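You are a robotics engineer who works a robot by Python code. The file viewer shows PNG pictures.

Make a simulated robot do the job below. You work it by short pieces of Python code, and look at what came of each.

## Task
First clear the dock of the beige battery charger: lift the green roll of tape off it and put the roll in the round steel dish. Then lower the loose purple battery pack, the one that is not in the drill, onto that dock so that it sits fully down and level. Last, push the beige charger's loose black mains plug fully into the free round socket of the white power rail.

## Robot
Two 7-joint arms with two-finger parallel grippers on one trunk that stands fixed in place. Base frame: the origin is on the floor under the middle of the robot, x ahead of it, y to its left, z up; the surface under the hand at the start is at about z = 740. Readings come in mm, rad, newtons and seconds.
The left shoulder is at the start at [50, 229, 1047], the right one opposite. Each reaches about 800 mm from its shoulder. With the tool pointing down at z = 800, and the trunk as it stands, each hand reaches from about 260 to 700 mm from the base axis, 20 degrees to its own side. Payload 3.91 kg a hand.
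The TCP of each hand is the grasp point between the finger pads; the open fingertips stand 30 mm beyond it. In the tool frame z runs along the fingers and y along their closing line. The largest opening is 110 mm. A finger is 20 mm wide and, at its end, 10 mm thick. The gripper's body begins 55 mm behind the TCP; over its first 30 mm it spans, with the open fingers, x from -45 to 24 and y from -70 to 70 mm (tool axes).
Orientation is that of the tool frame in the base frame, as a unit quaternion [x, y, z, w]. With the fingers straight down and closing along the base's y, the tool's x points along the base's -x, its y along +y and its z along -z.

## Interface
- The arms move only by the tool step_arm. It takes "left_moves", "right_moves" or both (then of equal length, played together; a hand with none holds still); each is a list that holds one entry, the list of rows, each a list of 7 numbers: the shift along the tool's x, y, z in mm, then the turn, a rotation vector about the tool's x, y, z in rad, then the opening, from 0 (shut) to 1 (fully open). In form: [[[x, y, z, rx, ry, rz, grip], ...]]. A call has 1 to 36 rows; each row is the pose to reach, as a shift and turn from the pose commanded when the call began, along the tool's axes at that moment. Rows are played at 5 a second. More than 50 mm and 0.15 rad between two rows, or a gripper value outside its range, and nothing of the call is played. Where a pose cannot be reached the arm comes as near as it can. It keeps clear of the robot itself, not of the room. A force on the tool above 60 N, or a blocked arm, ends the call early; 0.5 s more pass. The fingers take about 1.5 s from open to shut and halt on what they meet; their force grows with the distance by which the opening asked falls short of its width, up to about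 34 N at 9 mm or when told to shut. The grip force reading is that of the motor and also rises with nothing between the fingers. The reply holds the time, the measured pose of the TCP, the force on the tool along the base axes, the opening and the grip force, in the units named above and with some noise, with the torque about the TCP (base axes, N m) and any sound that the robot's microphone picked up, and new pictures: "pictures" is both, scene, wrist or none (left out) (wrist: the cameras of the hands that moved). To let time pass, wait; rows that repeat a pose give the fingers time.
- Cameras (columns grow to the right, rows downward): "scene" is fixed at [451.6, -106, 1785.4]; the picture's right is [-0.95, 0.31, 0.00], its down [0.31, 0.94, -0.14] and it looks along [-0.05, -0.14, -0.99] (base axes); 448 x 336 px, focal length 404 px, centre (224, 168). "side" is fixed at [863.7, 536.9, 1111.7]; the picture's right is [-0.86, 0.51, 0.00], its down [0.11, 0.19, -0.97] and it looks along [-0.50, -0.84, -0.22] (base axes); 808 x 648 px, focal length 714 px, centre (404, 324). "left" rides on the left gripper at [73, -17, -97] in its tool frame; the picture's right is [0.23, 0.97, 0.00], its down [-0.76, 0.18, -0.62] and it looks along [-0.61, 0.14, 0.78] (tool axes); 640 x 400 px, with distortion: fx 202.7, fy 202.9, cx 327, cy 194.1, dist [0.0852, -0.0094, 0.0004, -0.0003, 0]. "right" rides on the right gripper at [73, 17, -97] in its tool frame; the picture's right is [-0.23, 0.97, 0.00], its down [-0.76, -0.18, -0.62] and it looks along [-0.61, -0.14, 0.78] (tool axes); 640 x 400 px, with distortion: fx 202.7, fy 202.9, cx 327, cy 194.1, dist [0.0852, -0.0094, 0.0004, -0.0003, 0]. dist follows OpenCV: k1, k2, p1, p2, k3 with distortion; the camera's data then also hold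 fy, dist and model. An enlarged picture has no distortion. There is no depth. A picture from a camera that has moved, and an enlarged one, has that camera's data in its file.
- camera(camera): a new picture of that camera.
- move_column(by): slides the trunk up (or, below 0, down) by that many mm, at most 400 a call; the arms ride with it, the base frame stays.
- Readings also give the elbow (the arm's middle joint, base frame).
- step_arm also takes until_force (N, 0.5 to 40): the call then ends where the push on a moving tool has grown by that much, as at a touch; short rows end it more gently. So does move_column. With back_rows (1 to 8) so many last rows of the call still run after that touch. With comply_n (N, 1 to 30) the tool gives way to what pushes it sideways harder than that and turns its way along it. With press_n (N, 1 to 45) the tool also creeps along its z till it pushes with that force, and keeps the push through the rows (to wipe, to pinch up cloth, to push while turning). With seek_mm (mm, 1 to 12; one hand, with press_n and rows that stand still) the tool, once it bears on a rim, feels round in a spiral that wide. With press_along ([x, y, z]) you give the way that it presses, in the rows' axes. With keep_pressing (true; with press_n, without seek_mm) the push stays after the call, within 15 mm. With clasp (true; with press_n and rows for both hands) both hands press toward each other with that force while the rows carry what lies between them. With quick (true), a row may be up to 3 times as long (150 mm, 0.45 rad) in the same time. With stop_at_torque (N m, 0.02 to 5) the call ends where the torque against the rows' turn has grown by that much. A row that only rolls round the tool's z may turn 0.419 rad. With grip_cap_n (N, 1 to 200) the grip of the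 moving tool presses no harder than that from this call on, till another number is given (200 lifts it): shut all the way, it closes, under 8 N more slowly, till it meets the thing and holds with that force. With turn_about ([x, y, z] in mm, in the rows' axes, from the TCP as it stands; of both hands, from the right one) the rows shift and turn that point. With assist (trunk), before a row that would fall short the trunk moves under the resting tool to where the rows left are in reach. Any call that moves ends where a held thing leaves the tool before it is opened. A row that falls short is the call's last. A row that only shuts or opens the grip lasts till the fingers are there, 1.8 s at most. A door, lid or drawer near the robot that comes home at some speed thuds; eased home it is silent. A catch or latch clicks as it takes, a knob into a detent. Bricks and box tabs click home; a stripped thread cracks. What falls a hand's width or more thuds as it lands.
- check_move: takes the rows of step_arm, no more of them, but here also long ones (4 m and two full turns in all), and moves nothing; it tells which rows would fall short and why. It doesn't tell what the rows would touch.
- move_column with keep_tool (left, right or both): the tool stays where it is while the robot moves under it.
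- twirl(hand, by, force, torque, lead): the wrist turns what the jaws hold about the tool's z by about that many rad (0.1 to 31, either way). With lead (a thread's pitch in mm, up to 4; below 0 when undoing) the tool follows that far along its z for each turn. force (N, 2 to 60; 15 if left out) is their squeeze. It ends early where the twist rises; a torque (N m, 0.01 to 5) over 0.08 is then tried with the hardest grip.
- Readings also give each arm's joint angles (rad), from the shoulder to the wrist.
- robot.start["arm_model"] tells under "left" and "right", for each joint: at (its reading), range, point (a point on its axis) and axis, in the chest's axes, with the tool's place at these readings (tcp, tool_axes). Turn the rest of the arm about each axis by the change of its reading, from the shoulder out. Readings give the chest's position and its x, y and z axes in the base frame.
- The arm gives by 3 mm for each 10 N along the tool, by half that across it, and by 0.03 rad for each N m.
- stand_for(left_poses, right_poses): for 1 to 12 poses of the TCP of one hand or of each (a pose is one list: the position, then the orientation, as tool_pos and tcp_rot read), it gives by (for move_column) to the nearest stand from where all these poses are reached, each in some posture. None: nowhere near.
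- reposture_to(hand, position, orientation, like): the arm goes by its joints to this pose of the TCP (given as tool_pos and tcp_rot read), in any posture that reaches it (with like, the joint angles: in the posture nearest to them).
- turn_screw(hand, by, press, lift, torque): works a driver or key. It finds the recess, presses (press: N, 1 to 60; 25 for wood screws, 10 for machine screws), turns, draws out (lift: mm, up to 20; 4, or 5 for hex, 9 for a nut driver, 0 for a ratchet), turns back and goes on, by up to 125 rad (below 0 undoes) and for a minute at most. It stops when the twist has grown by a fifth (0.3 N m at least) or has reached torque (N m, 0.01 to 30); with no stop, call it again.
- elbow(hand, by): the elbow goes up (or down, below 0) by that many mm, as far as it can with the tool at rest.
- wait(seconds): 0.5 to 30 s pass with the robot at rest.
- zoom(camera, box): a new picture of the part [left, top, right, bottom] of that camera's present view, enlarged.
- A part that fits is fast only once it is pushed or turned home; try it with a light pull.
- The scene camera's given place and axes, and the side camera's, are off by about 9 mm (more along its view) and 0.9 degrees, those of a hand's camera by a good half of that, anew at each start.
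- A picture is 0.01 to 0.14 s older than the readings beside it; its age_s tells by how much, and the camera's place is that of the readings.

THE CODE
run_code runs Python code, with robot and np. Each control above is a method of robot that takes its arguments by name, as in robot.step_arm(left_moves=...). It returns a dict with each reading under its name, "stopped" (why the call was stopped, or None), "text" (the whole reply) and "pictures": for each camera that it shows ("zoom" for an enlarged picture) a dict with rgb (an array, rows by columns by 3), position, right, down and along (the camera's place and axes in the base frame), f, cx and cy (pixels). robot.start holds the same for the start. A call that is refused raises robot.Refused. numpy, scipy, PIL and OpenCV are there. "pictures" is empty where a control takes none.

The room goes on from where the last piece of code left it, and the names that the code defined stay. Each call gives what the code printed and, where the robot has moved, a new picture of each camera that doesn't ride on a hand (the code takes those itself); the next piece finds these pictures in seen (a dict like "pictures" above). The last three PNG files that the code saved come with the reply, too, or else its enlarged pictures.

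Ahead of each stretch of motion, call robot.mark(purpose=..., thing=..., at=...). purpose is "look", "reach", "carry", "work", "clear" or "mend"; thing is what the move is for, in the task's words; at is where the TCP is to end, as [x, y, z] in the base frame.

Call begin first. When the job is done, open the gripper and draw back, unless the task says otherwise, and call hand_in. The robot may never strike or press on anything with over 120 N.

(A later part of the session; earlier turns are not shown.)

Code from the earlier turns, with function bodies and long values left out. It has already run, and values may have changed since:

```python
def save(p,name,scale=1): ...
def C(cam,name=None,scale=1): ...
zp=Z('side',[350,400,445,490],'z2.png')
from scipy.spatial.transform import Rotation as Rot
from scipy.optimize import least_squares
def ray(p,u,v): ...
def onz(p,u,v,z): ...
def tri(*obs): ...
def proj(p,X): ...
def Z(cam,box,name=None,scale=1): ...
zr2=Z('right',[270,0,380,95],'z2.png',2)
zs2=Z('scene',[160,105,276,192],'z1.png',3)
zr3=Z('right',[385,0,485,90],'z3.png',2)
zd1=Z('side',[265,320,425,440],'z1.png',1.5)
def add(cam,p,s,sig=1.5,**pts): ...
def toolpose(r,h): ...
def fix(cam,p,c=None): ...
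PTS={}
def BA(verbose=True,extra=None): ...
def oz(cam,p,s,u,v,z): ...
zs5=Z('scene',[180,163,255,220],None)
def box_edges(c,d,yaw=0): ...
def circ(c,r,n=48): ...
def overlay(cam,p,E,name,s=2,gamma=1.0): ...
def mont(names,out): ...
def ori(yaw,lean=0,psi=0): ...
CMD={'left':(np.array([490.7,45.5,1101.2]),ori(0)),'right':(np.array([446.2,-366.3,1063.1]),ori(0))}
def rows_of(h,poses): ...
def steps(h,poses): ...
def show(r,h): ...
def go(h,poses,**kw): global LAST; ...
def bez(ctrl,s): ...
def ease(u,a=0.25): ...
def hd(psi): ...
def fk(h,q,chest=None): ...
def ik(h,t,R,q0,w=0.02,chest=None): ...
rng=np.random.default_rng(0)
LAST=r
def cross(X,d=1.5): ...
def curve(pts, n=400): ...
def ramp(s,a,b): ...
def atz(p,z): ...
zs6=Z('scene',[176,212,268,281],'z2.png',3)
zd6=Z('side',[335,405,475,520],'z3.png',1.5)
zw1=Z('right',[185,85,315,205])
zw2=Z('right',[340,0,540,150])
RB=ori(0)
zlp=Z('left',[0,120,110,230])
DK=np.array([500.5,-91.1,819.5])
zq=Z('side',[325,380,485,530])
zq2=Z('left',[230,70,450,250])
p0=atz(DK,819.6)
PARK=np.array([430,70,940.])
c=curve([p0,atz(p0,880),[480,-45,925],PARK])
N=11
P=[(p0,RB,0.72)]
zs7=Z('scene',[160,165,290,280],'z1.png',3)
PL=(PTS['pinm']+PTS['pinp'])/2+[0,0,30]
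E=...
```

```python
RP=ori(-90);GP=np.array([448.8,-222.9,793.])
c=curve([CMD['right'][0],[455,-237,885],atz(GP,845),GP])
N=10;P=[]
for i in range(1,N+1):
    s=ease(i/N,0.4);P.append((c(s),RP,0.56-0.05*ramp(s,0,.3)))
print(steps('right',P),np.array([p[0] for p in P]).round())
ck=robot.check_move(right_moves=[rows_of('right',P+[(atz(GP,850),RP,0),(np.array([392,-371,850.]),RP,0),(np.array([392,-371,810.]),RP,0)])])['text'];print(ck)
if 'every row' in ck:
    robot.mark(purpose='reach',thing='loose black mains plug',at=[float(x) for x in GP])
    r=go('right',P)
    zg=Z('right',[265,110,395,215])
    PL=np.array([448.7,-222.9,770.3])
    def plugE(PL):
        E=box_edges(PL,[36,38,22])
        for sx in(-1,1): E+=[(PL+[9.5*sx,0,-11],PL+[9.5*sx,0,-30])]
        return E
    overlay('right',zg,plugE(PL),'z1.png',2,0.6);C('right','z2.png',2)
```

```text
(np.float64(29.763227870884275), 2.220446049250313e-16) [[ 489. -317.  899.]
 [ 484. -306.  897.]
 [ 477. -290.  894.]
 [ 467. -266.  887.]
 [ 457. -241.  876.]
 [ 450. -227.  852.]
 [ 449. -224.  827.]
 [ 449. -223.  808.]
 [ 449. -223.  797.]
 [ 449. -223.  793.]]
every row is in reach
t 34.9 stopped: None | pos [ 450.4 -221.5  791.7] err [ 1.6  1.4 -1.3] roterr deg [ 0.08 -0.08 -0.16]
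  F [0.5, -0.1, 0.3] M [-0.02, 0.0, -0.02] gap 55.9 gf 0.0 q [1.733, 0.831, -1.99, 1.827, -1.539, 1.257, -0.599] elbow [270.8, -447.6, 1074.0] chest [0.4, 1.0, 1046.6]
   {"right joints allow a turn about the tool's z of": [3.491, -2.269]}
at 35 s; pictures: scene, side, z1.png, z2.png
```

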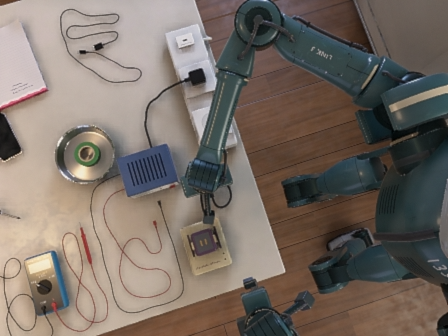

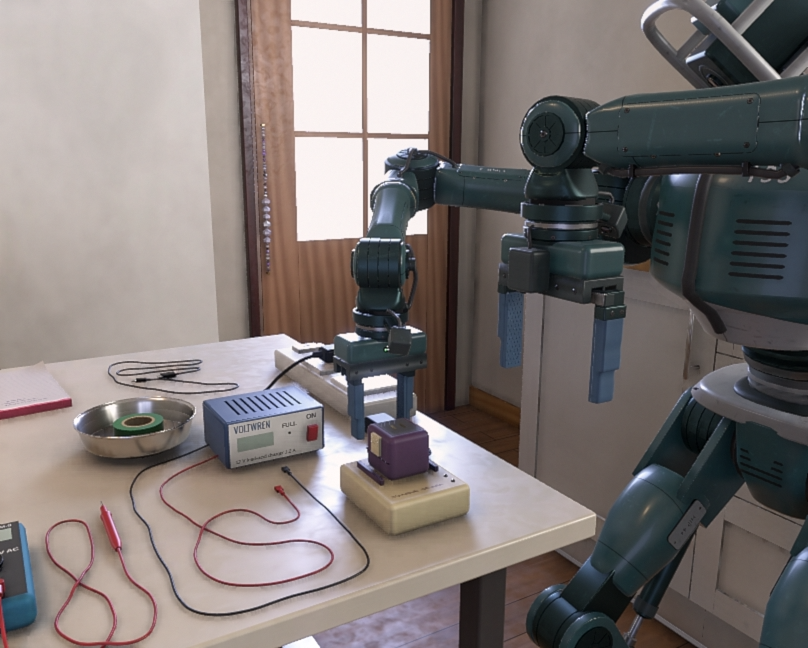

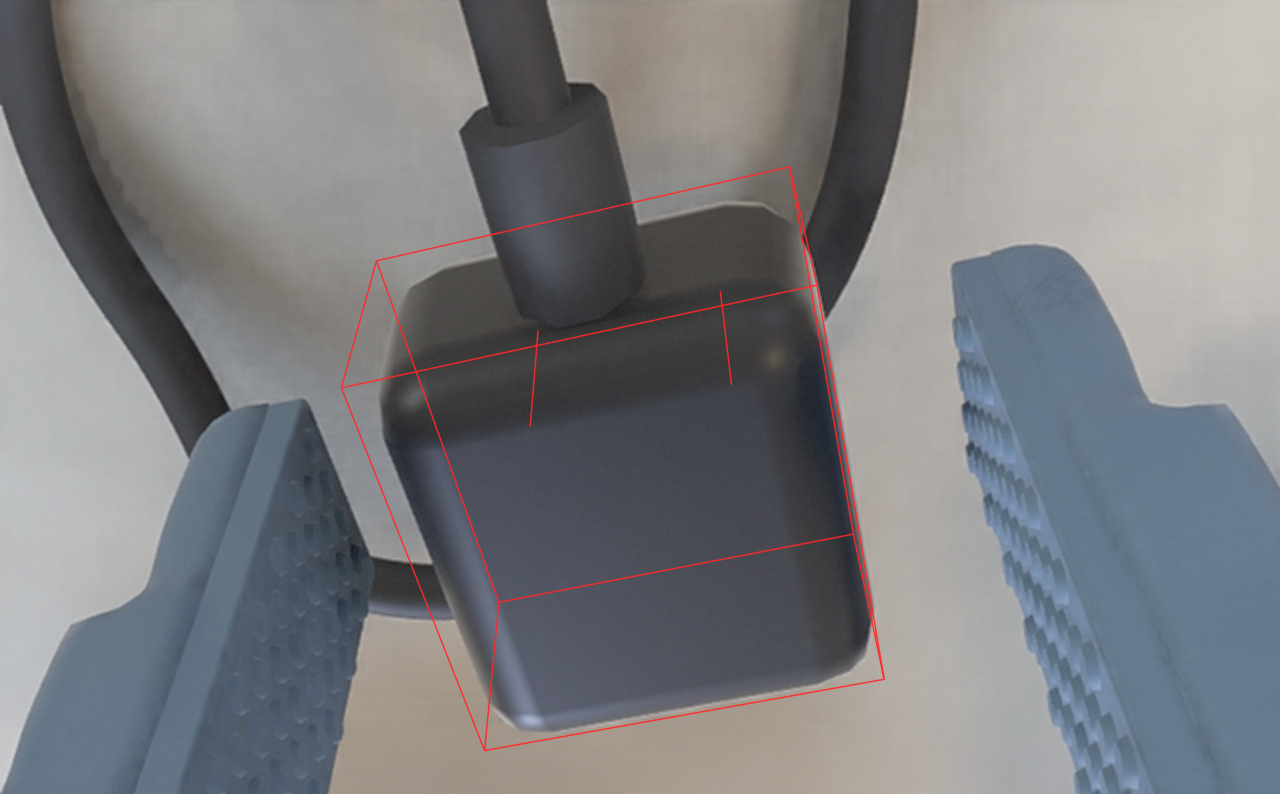

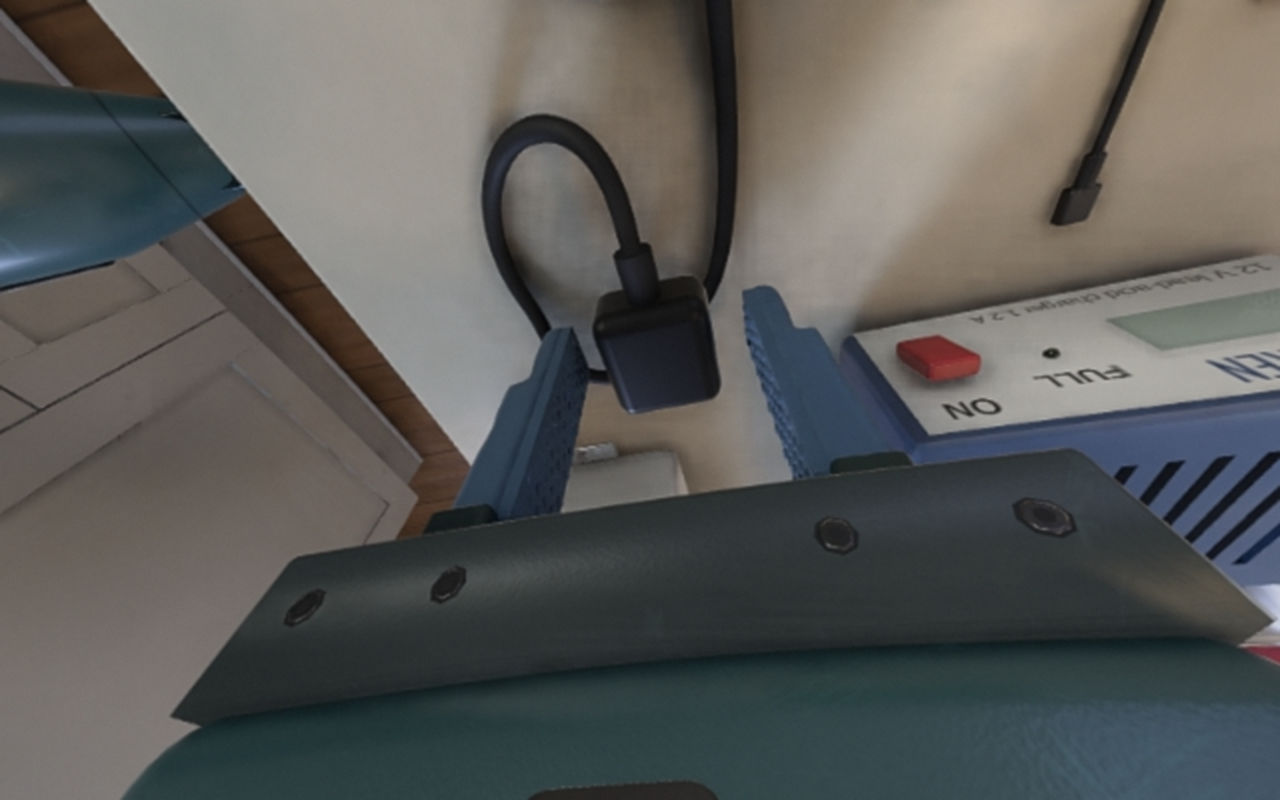

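```python
GP2=GP+[-1.0,-1.2,0.8]
robot.mark(purpose='reach',thing='loose black mains plug',at=[float(x) for x in GP])
r=go('right',[(GP2,RP,0.44),(GP2,RP,0.0)],grip_cap_n=200)
tg,Rg=toolpose(r,'right')
zg2=Z('right',[265,110,395,215]);overlay('right',zg2,plugE(PL),'z1.png',2,0.6)
```

```text
t 35.8 stopped: None | pos [ 447.3 -224.5  793.1] err [-0.5 -0.4 -0.7] roterr deg [ 0.08 -0.08 -0.16]
  F [-0.8, 0.1, 0.1] M [-0.01, -0.02, -0.03] gap 35.2 gf 33.9 q [1.737, 0.841, -1.99, 1.836, -1.539, 1.258, -0.599] elbow [270.7, -449.3, 1076.0] chest [0.3, 1.0, 1046.6]
   {"right joints allow a turn about the tool's z of": [3.491, -2.269]}
at 36 s; pictures: scene, side, z1.png
```

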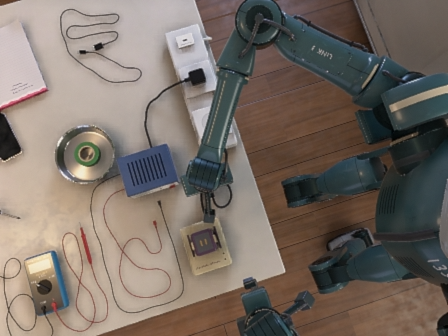

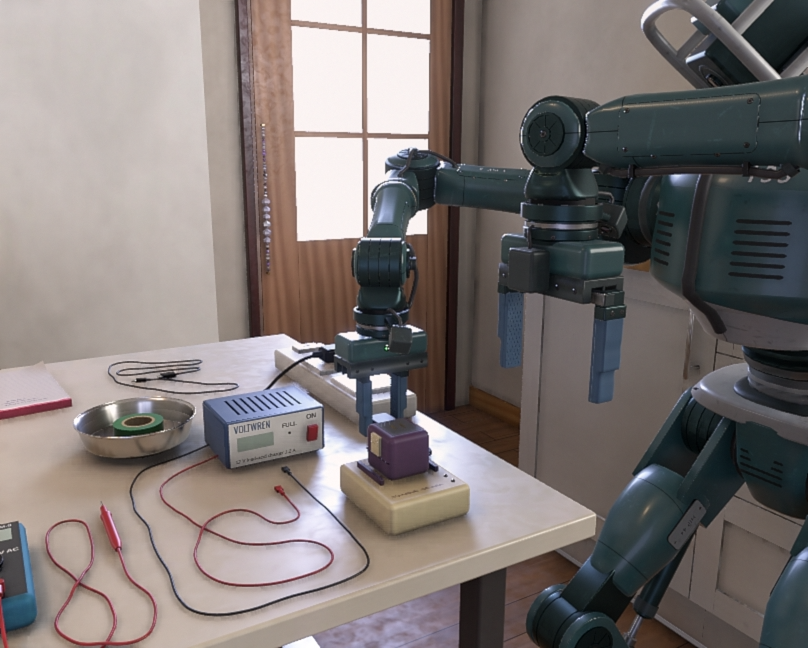

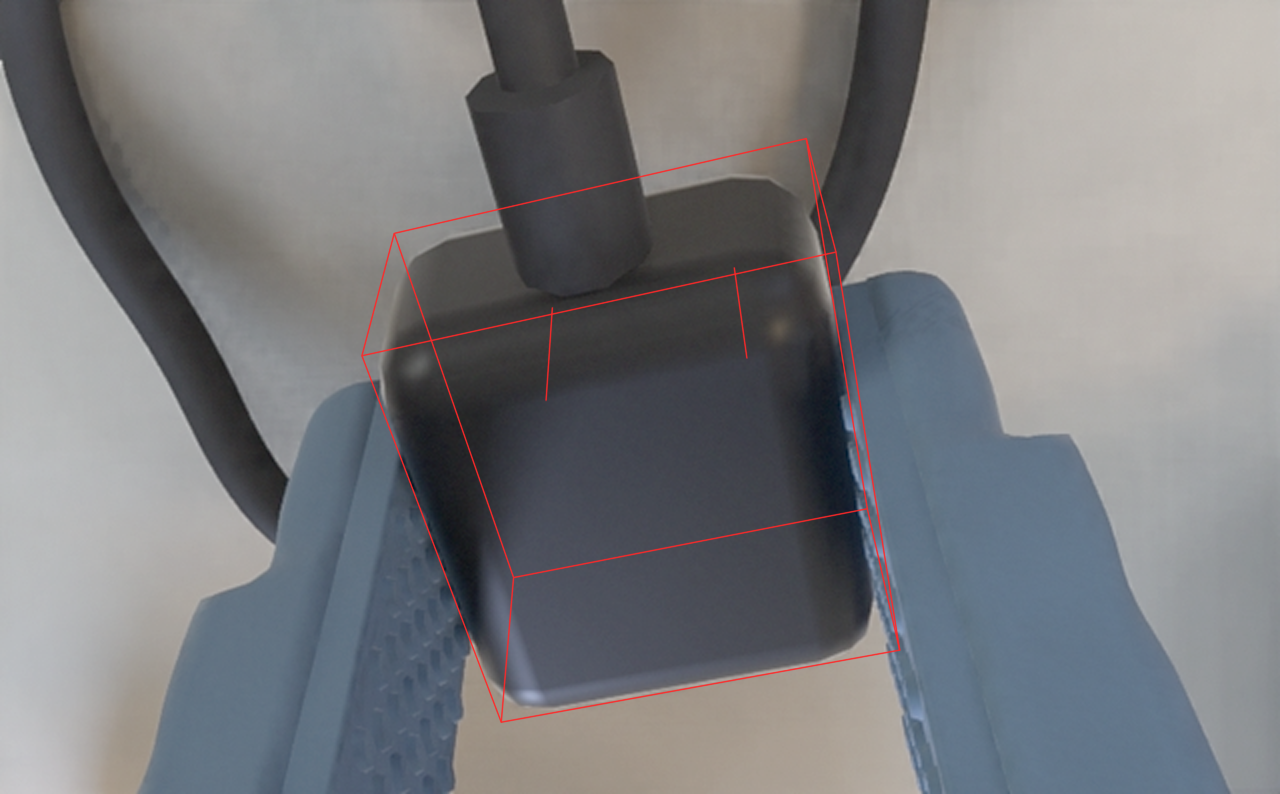

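```python
SO=(PTS['h1']+PTS['h2'])/2;print(SO)
HV=np.array([SO[0]-0.5,SO[1]-1.4,861.])
c=curve([GP2,atz(GP2,835),[437,-252,864],[402,-345,866],HV])
N=15;P=[(c(ease(i/N,0.33)),RP,0.0) for i in range(1,N+1)]
print(steps('right',P),np.array([p[0] for p in P]).round())
robot.mark(purpose='carry',thing='loose black mains plug',at=[float(x) for x in HV])
r=go('right',P)
th,Rh=toolpose(r,'right')
OFF=np.array([1.2,1.4,-22.8])
E=plugE(th+OFF)+cross(PTS['h1'])+cross(PTS['h2'])
zh=Z('right',[265,110,395,215]);overlay('right',zh,E,'z1.png',2,0.7)
zhs=Z('side',[325,315,415,400]);overlay('side',zhs,E,'z2.png',1.5,1)
C('right','z3.png',2);
```

```text
[ 392.05 -370.6   784.58]
(np.float64(20.462901074528325), 0.0) [[ 448. -224.  796.]
 [ 448. -224.  802.]
 [ 447. -225.  812.]
 [ 447. -227.  827.]
 [ 444. -234.  844.]
 [ 438. -248.  856.]
 [ 432. -267.  862.]
 [ 424. -286.  864.]
 [ 417. -305.  865.]
 [ 410. -324.  865.]
 [ 403. -341.  864.]
 [ 398. -355.  863.]
 [ 394. -364.  862.]
 [ 392. -370.  861.]
 [ 392. -372.  861.]]
t 39.1 stopped: None | pos [ 391.4 -371.2  859.8] err [-0.15  0.8  -1.2 ] roterr deg [ 0.16 -0.16 -0.16]
  F [0.6, 1.4, -1.1] M [0.02, -0.11, -0.05] gap 35.2 gf 33.9 q [1.915, 1.347, -1.948, 1.976, -1.518, 1.501, -0.953] elbow [132.6, -527.4, 1073.4] chest [0.5, -0.5, 1047.8]
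   {"right joints allow a turn about the tool's z of": [3.84, -1.92]}
at 39 s; pictures: scene, side, z1.png, z2.png, z3.png
```

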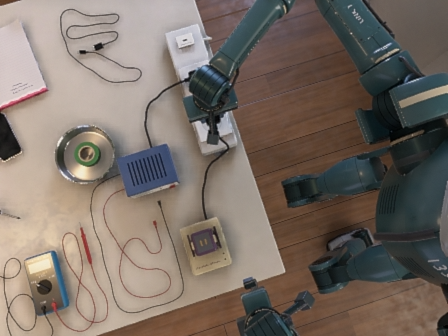

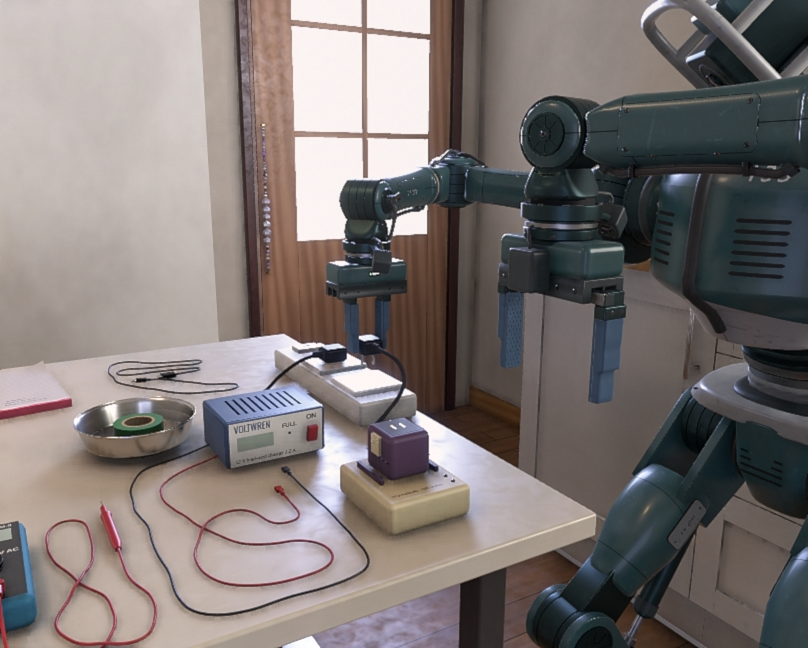

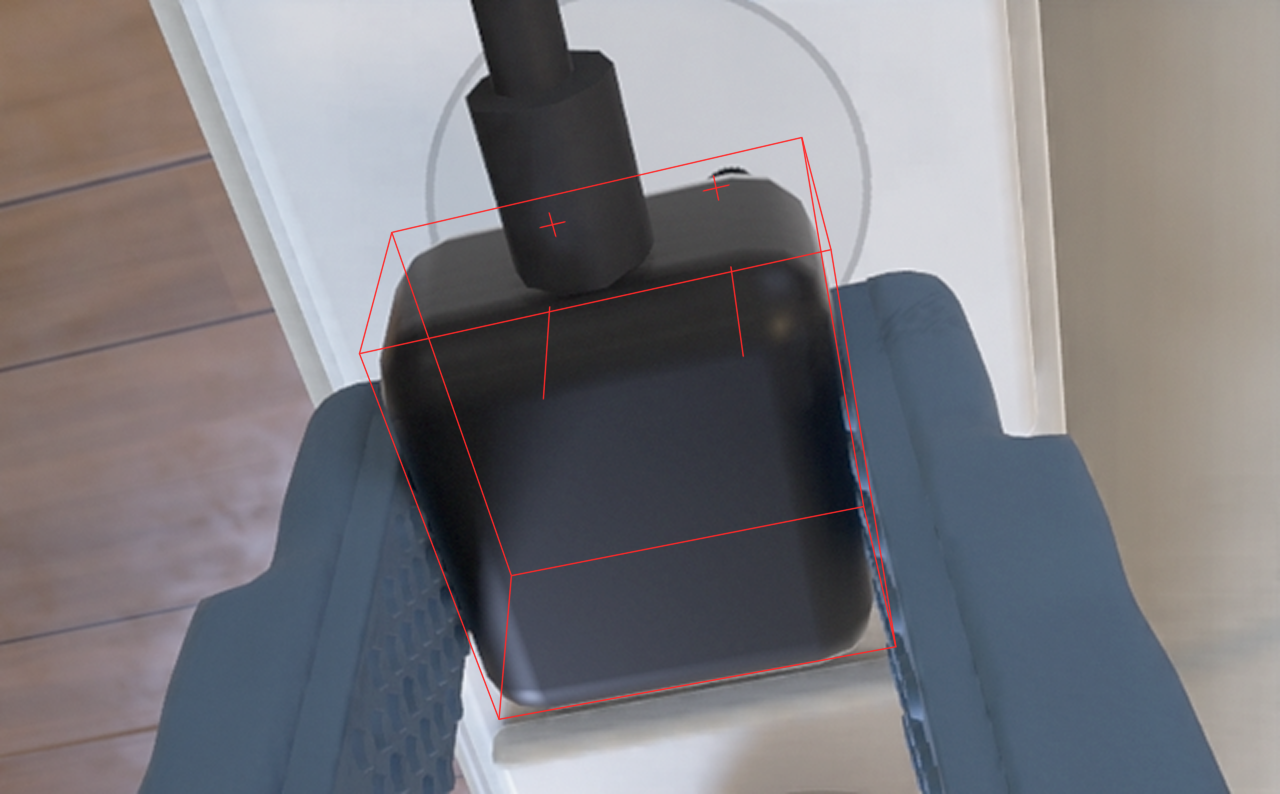

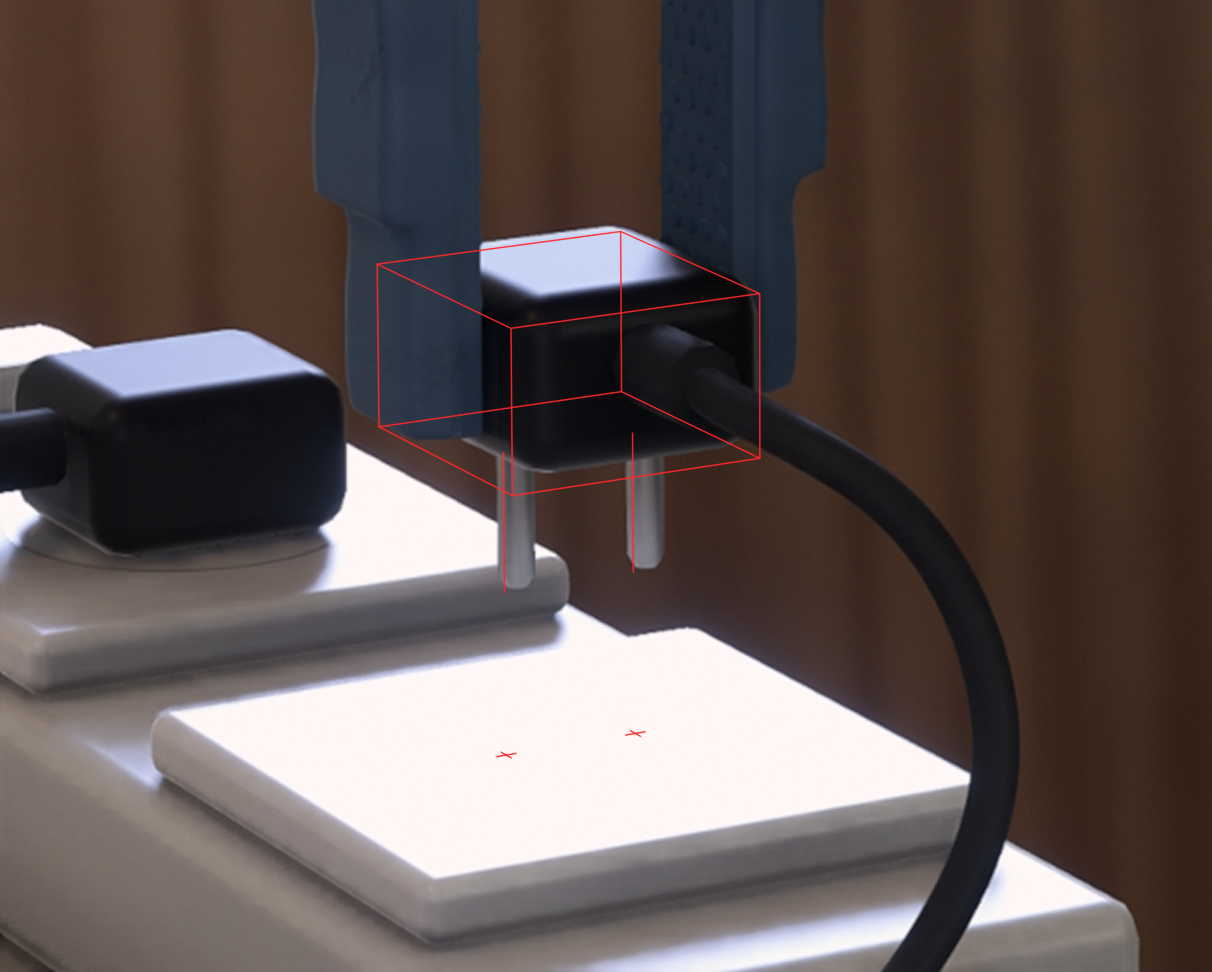

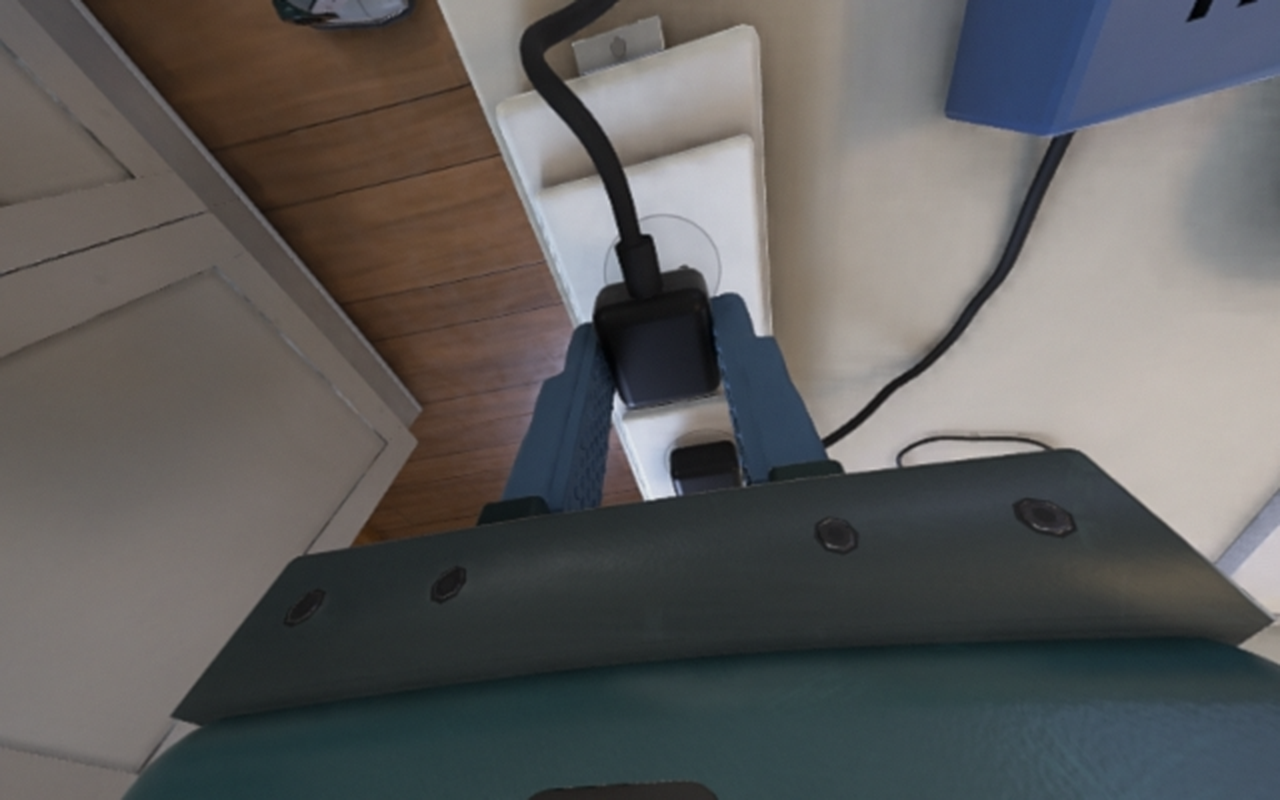

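```python
zh2=Z('right',[255,55,405,165])
q=fix('right',zh2);g=np.asarray(zh2['rgb']).astype(float).mean(2)
from scipy.ndimage import map_coordinates
def ringfit(q,g,c0,z,r0=25.6):
    pts=[]
    for a in np.linspace(0,2*np.pi,120,endpoint=False):
        rr=np.linspace(r0-3.5,r0+3.5,71);X=np.c_[c0[0]+rr*np.cos(a),c0[1]+rr*np.sin(a),np.full(71,z)]
        uv=proj(q,X)-0.5;v=map_coordinates(g,[uv[:,1],uv[:,0]],order=1)
        k=v.argmin()
        if v.min()>90 and 8<k<62 and min(v[0],v[-1])-v[k]>8:
            w=np.clip(min(v[0],v[-1])-3-v,0,None);pts.append((X*w[:,None]).sum(0)/w.sum())
    pts=np.array(pts)
    s=least_squares(lambda p:np.hypot(pts[:,0]-p[0],pts[:,1]-p[1])-p[2],[c0[0],c0[1],r0],loss='soft_l1',f_scale=.2)
    return s.x,len(pts),s.fun.std()
print('hand now',ringfit(q,g,SO+[1,0,0],784.6))
print('hand start',ringfit(fix('right',zr2),np.asarray(zr2['rgb']).astype(float).mean(2),SO,784.6))
print('scene',ringfit(fix('scene',zs2),np.asarray(zs2['rgb']).astype(float).mean(2),SO,784.6))
print('hand wait',ringfit(fix('right',zw1),np.asarray(zw1['rgb']).astype(float).mean(2),SO,784.6))
print('cam',q['position'])
# plate silhouette in the side view
def rsq(c,h,r,z):
    P=[]
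    for k,(sx,sy) in enumerate([(1,1),(-1,1),(-1,-1),(1,-1)]):
        for a in np.linspace(0,np.pi/2,8)+k*np.pi/2: P.append([c[0]+sx*(h[0]-r)+r*np.cos(a),c[1]+sy*(h[1]-r)+r*np.sin(a),z])
    return np.array(P)
u=proj(fix('side',zd1),rsq(SO,[43,43],3,780))*1.5;print('plate u',u[:,0].min(),u[:,0].max(),'seen 495,1055')
print('mm per px',np.linalg.norm(SO-fix('side',zd1)['position'])/zd1['f']/1.5,np.linalg.norm(SO-fix('side',zd1)['position'])/zhs['f']/1.5)
V=rsq(SO,[43,43],3,782);E=list(zip(V,np.roll(V,1,0)))+circ(SO,25.6)
overlay('right',zh2,E,'z1.png',2);overlay('side',zd1,E,'z2.png',1.5)
# rounded-box silhouette of the plug in the hand camera
from scipy.spatial import ConvexHull
sph=rng.normal(size=(600,3));sph/=np.linalg.norm(sph,axis=1)[:,None]
def sil(q,c,d,r,rx=0):
    Rm=Rot.from_euler('x',rx,degrees=True).as_matrix()
    P=np.concatenate([np.array([i,j,k])*(np.array(d)/2-r)+r*sph for i in(-1,1) for j in(-1,1) for k in(-1,1)])@Rm.T+c
    H=ConvexHull(proj(q,P)).vertices;V=P[H];return list(zip(V,np.roll(V,1,0)))
overlay('right',zh,sil(fix('right',zh),th+[1.1,1.2,-22.4],[36,38,22],4.5),'z3.png',2,0.7)
```

```text
hand now (array([ 393.55, -371.43,   24.85]), 56, np.float64(0.028379963930744292))
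hand start (array([ 392.19, -370.56,   24.83]), 120, np.float64(0.022238481767390874))
scene (array([ 392.02, -370.24,   24.75]), 120, np.float64(0.03326380774313676))
hand wait (array([ 391.85, -370.48,   24.77]), 57, np.float64(0.022189439038746327))
cam [ 406.37 -300.53  953.35]
plate u 488.76676432413507 1063.3613923548758 seen 495,1055
mm per px 0.19945687129724257 0.13212436696409016
at 39 s; pictures: z1.png, z2.png, z3.png
```

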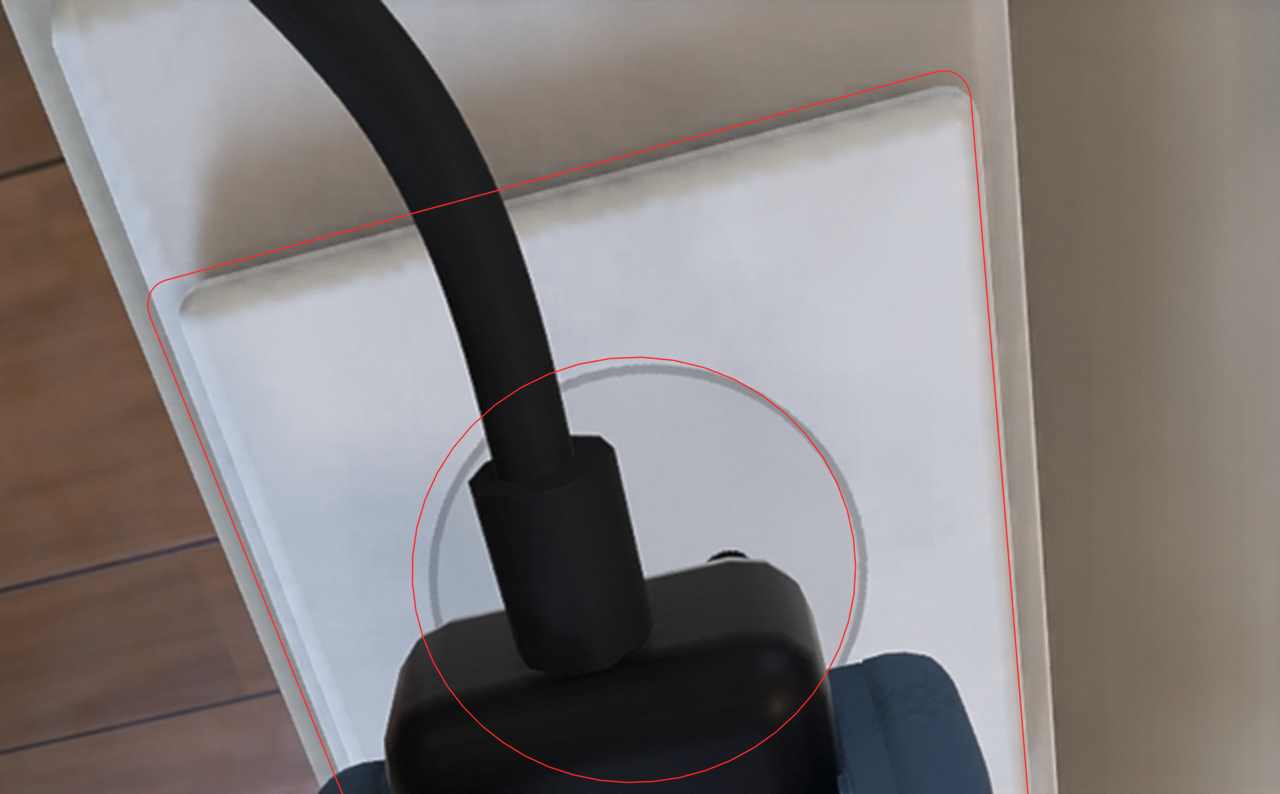

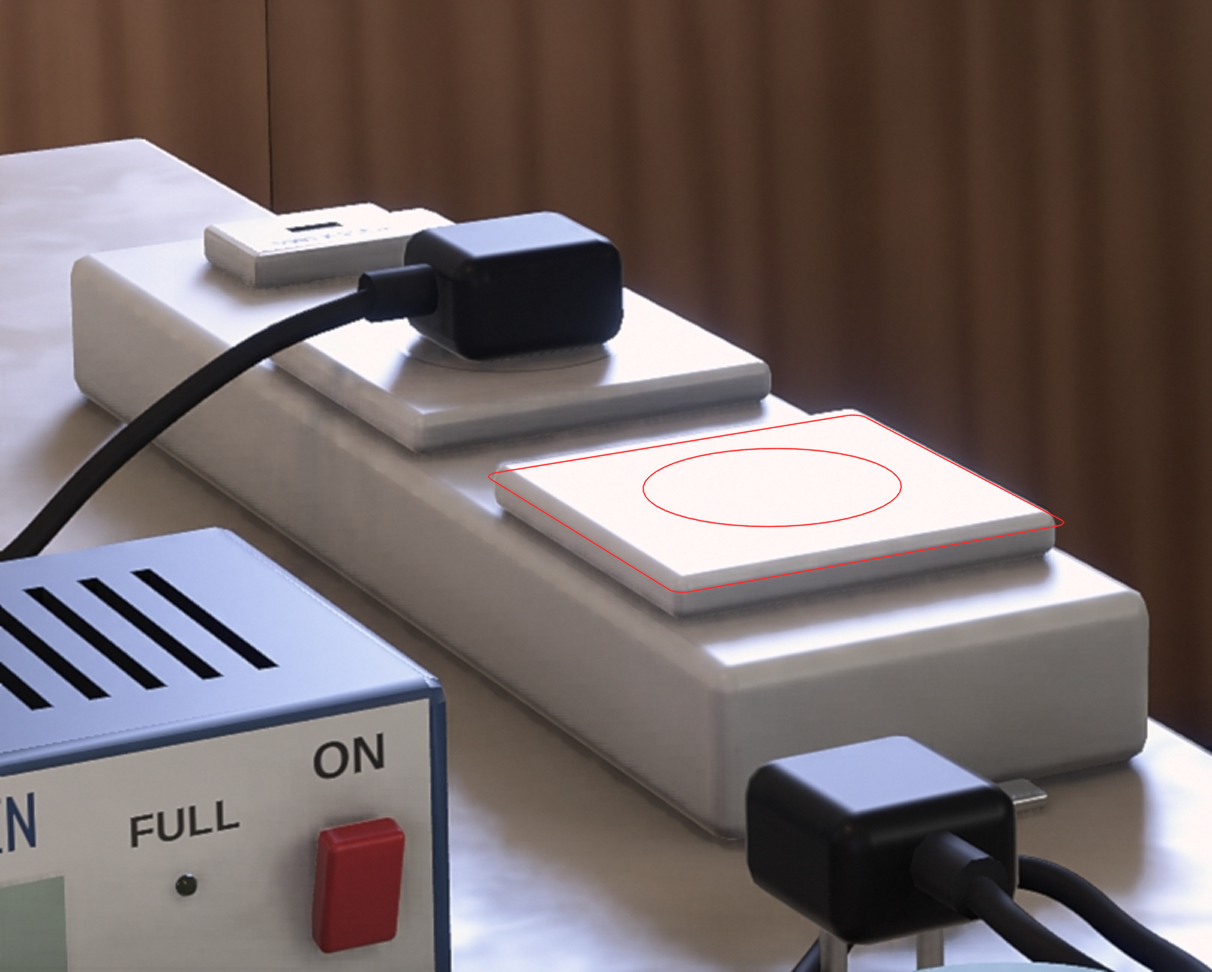

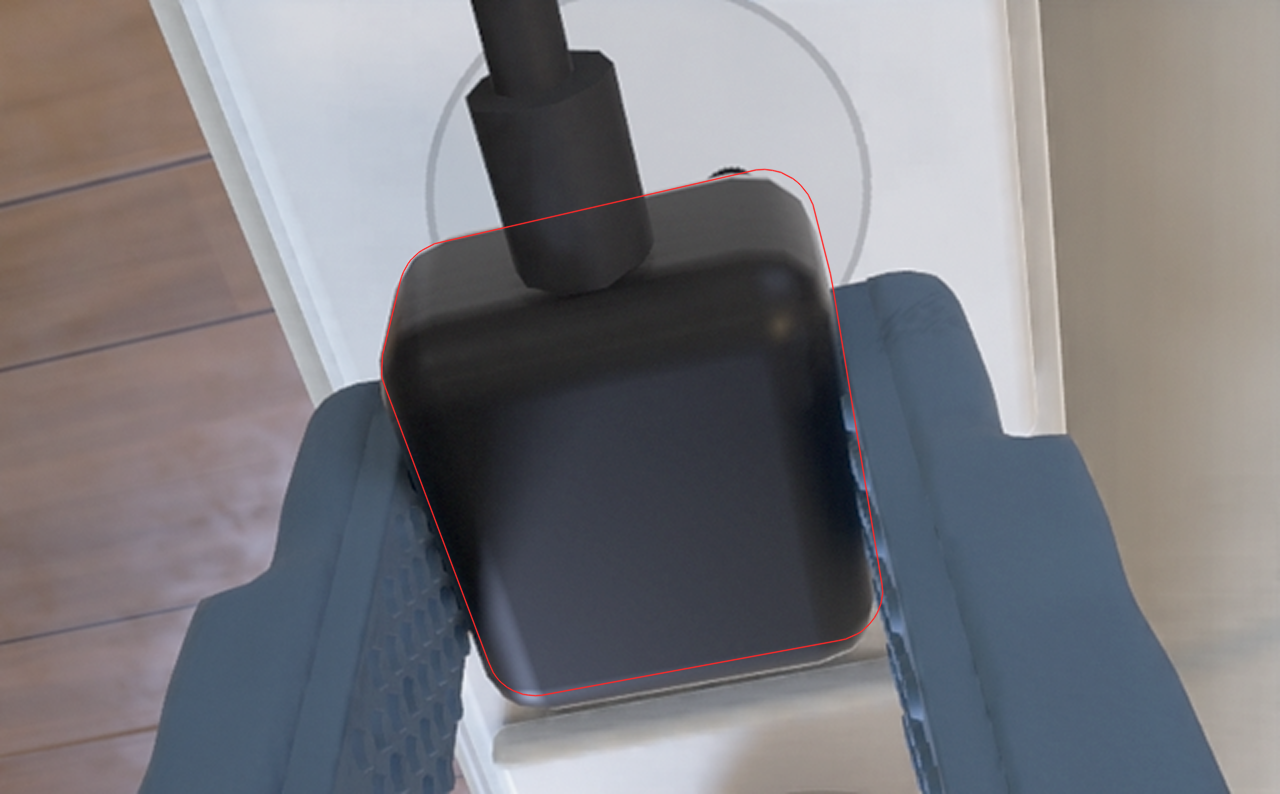

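```python
A=HV+[1.5,-0.95,0];A[2]=840.5
robot.mark(purpose='carry',thing='loose black mains plug',at=[float(x) for x in A])
P=[(HV+(A-HV)*[min(1,1.4*s),min(1,1.4*s),s],RP,0.0) for s in (0.2,0.55,0.87,1)]
r=go('right',P)
def meas():
    global zh2,zhs
    th,Rh=toolpose(LAST,'right')
    zh2=Z('right',[255,75,405,195]);q=fix('right',zh2);g=np.asarray(zh2['rgb']).astype(float).mean(2)
    rf=ringfit(q,g,SO+[1,-.5,0],784.6,24.85);print('ring',rf,'plug',th+[.8,.7,-22.4],'cam-tcp',q['position']-th)
    E=plugE(th+[.8,.7,-22.4])+cross(PTS['h1'])+cross(PTS['h2'])
    overlay('right',zh2,circ([*rf[0][:2],784.6],rf[0][2]),'z1.png',2)
    zhs=Z('side',[325,315,415,400]);overlay('side',zhs,cross(PTS['h1'])+cross(PTS['h2']),'z2.png',1.5,1)
meas()
```

```text
t 40.2 stopped: None | pos [ 392.7 -370.9  840.6] err [-0.35  2.05  0.1 ] roterr deg [ 0.   -0.16 -0.08]
  F [0.9, 1.4, -1.0] M [0.02, -0.04, -0.02] gap 35.2 gf 33.9 q [1.868, 1.34, -1.965, 1.967, -1.55, 1.447, -0.955] elbow [135.2, -523.3, 1067.0] chest [0.5, -0.5, 1047.8]
   {"right joints allow a turn about the tool's z of": [3.84, -1.92]}
ring (array([ 392.35, -371.07,   24.84]), 40, np.float64(0.036590983106804156)) plug [ 393.5 -370.2  818.2] cam-tcp [14.27 69.76 92.25]
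at 40 s; pictures: scene, side, z1.png, z2.png
```

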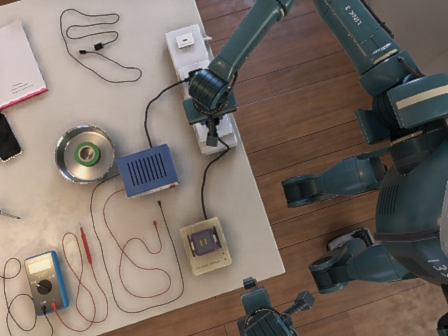

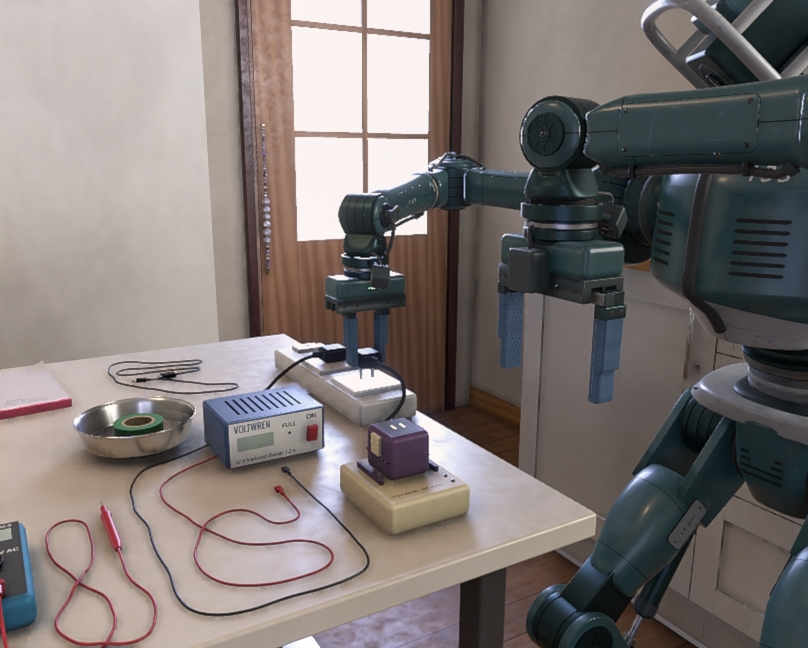

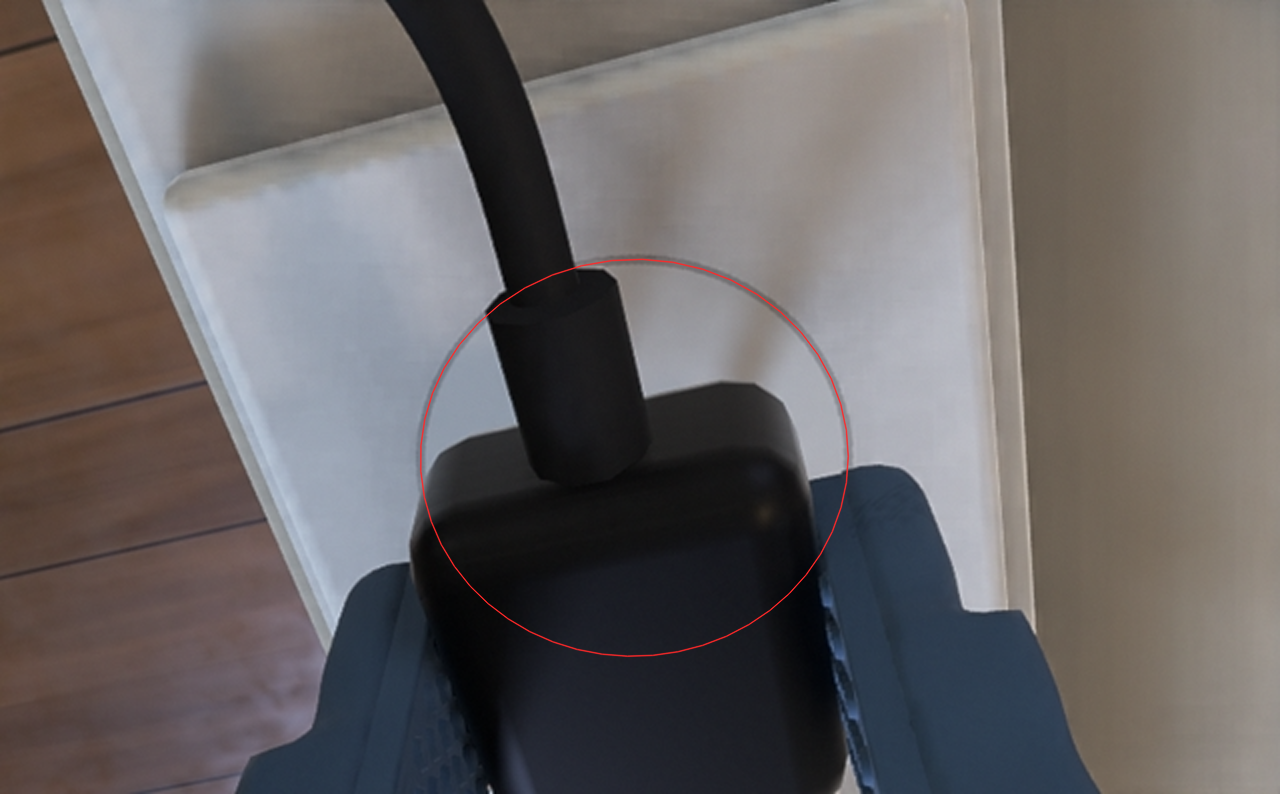

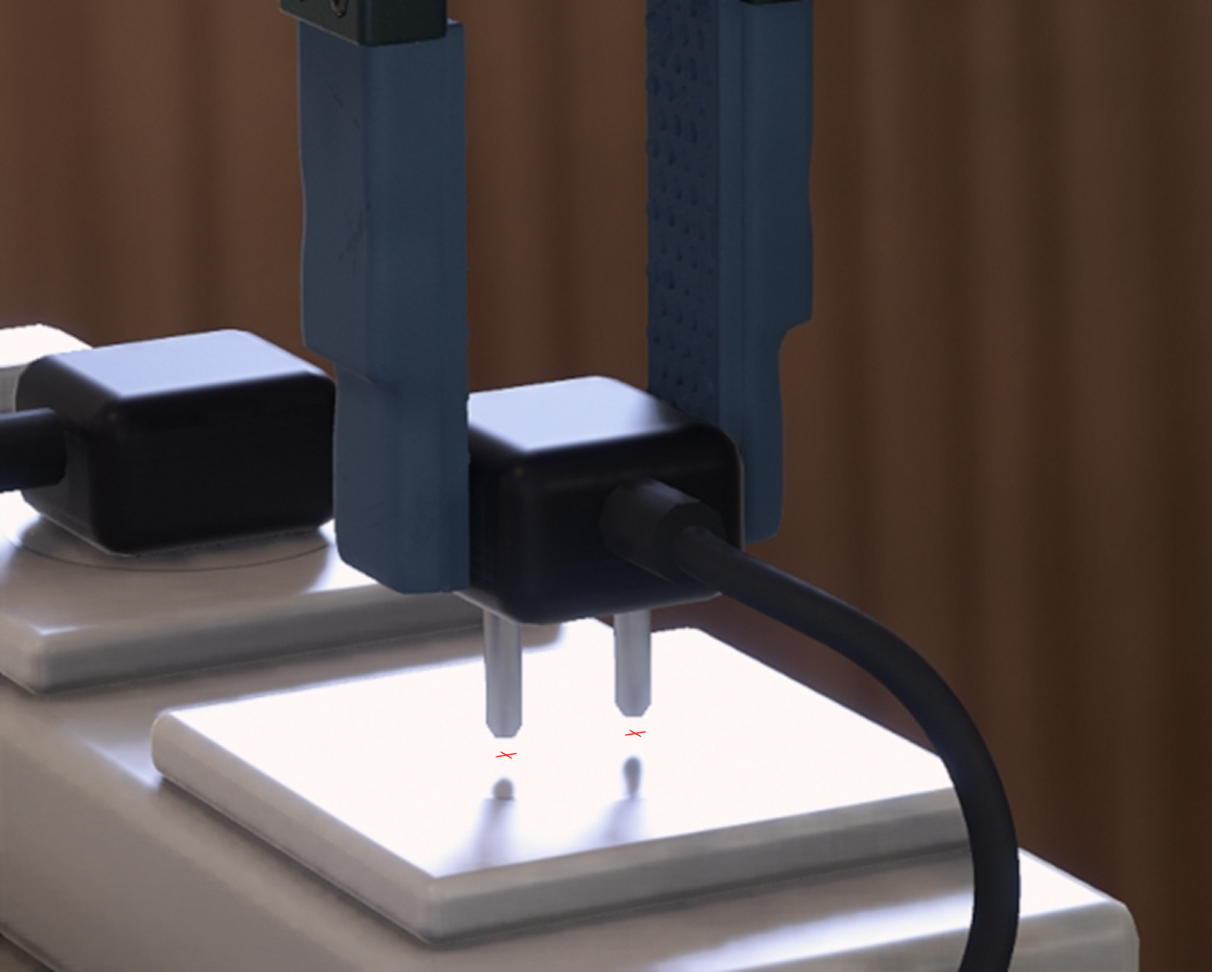

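```python
A2=A+[-0.2,-0.2,0]
robot.mark(purpose='work',thing='loose black mains plug',at=[float(A2[0]),float(A2[1]),818.0])
P=[(atz(A2,z),RP,0.0) for z in np.arange(838.5,813,-2.5)]
r=go('right',P,until_force=18)
print(r['text'][:400])
zhs=Z('side',[325,315,415,400],'z1.png',1.5);Z('right',[255,75,405,195],'z2.png',2);
```

```text
t 43.0 stopped: stopped in row 11 (right hand): the force on the tool changed by as much as was asked; the commanded pose now lies on the row's line, as far along as the tool got | pos [ 392.2 -372.2  823.5] err [-0.65  0.95 10.  ] roterr deg [-0.24 -0.08 -0.16]
  F [-0.4, 0.1, -0.1] M [-0.02, -0.11, 0.07] gap 35.2 gf 34.0 q [1.874, 1.33, -2.032, 1.963, -1.571, 1.393, -0.953] elbow [142.4, -530.7, 1067.4] chest [0.4, -0.4, 1047.5]
   {"right joints allow a turn about the tool's z of": [3.84, -1.92], 'stopped in row 11 (right hand)': "the force on the tool changed by as much as was asked; the commanded pose now lies on the row's line, as far along as the tool got"}
time: 43.0
left_tool_pos: [430.0, 70.9, 939.7]
left_tcp_rot: [-0.001, 1.0, 0.0, 0.001]
left_wrist_force: [1.0, 0.6, -0.4]
left_moment: [-0.01, 0.02, -0.01]
left_finger_gap: 110.2
left_gripper_force: 0.0
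left_joint angles: [1.89, 0.466, -1.7, 1.758, -1.288, 1.538, -1.871]
left_elbow: [319.4, 350.6, 1133.7]
right_tool_pos: [392.2, -372.2, 823.5]
right_tcp_rot: [0.708, 0.706, -0.001, 0.002]
right_wri
at 43 s; pictures: scene, side, z1.png, z2.png
```

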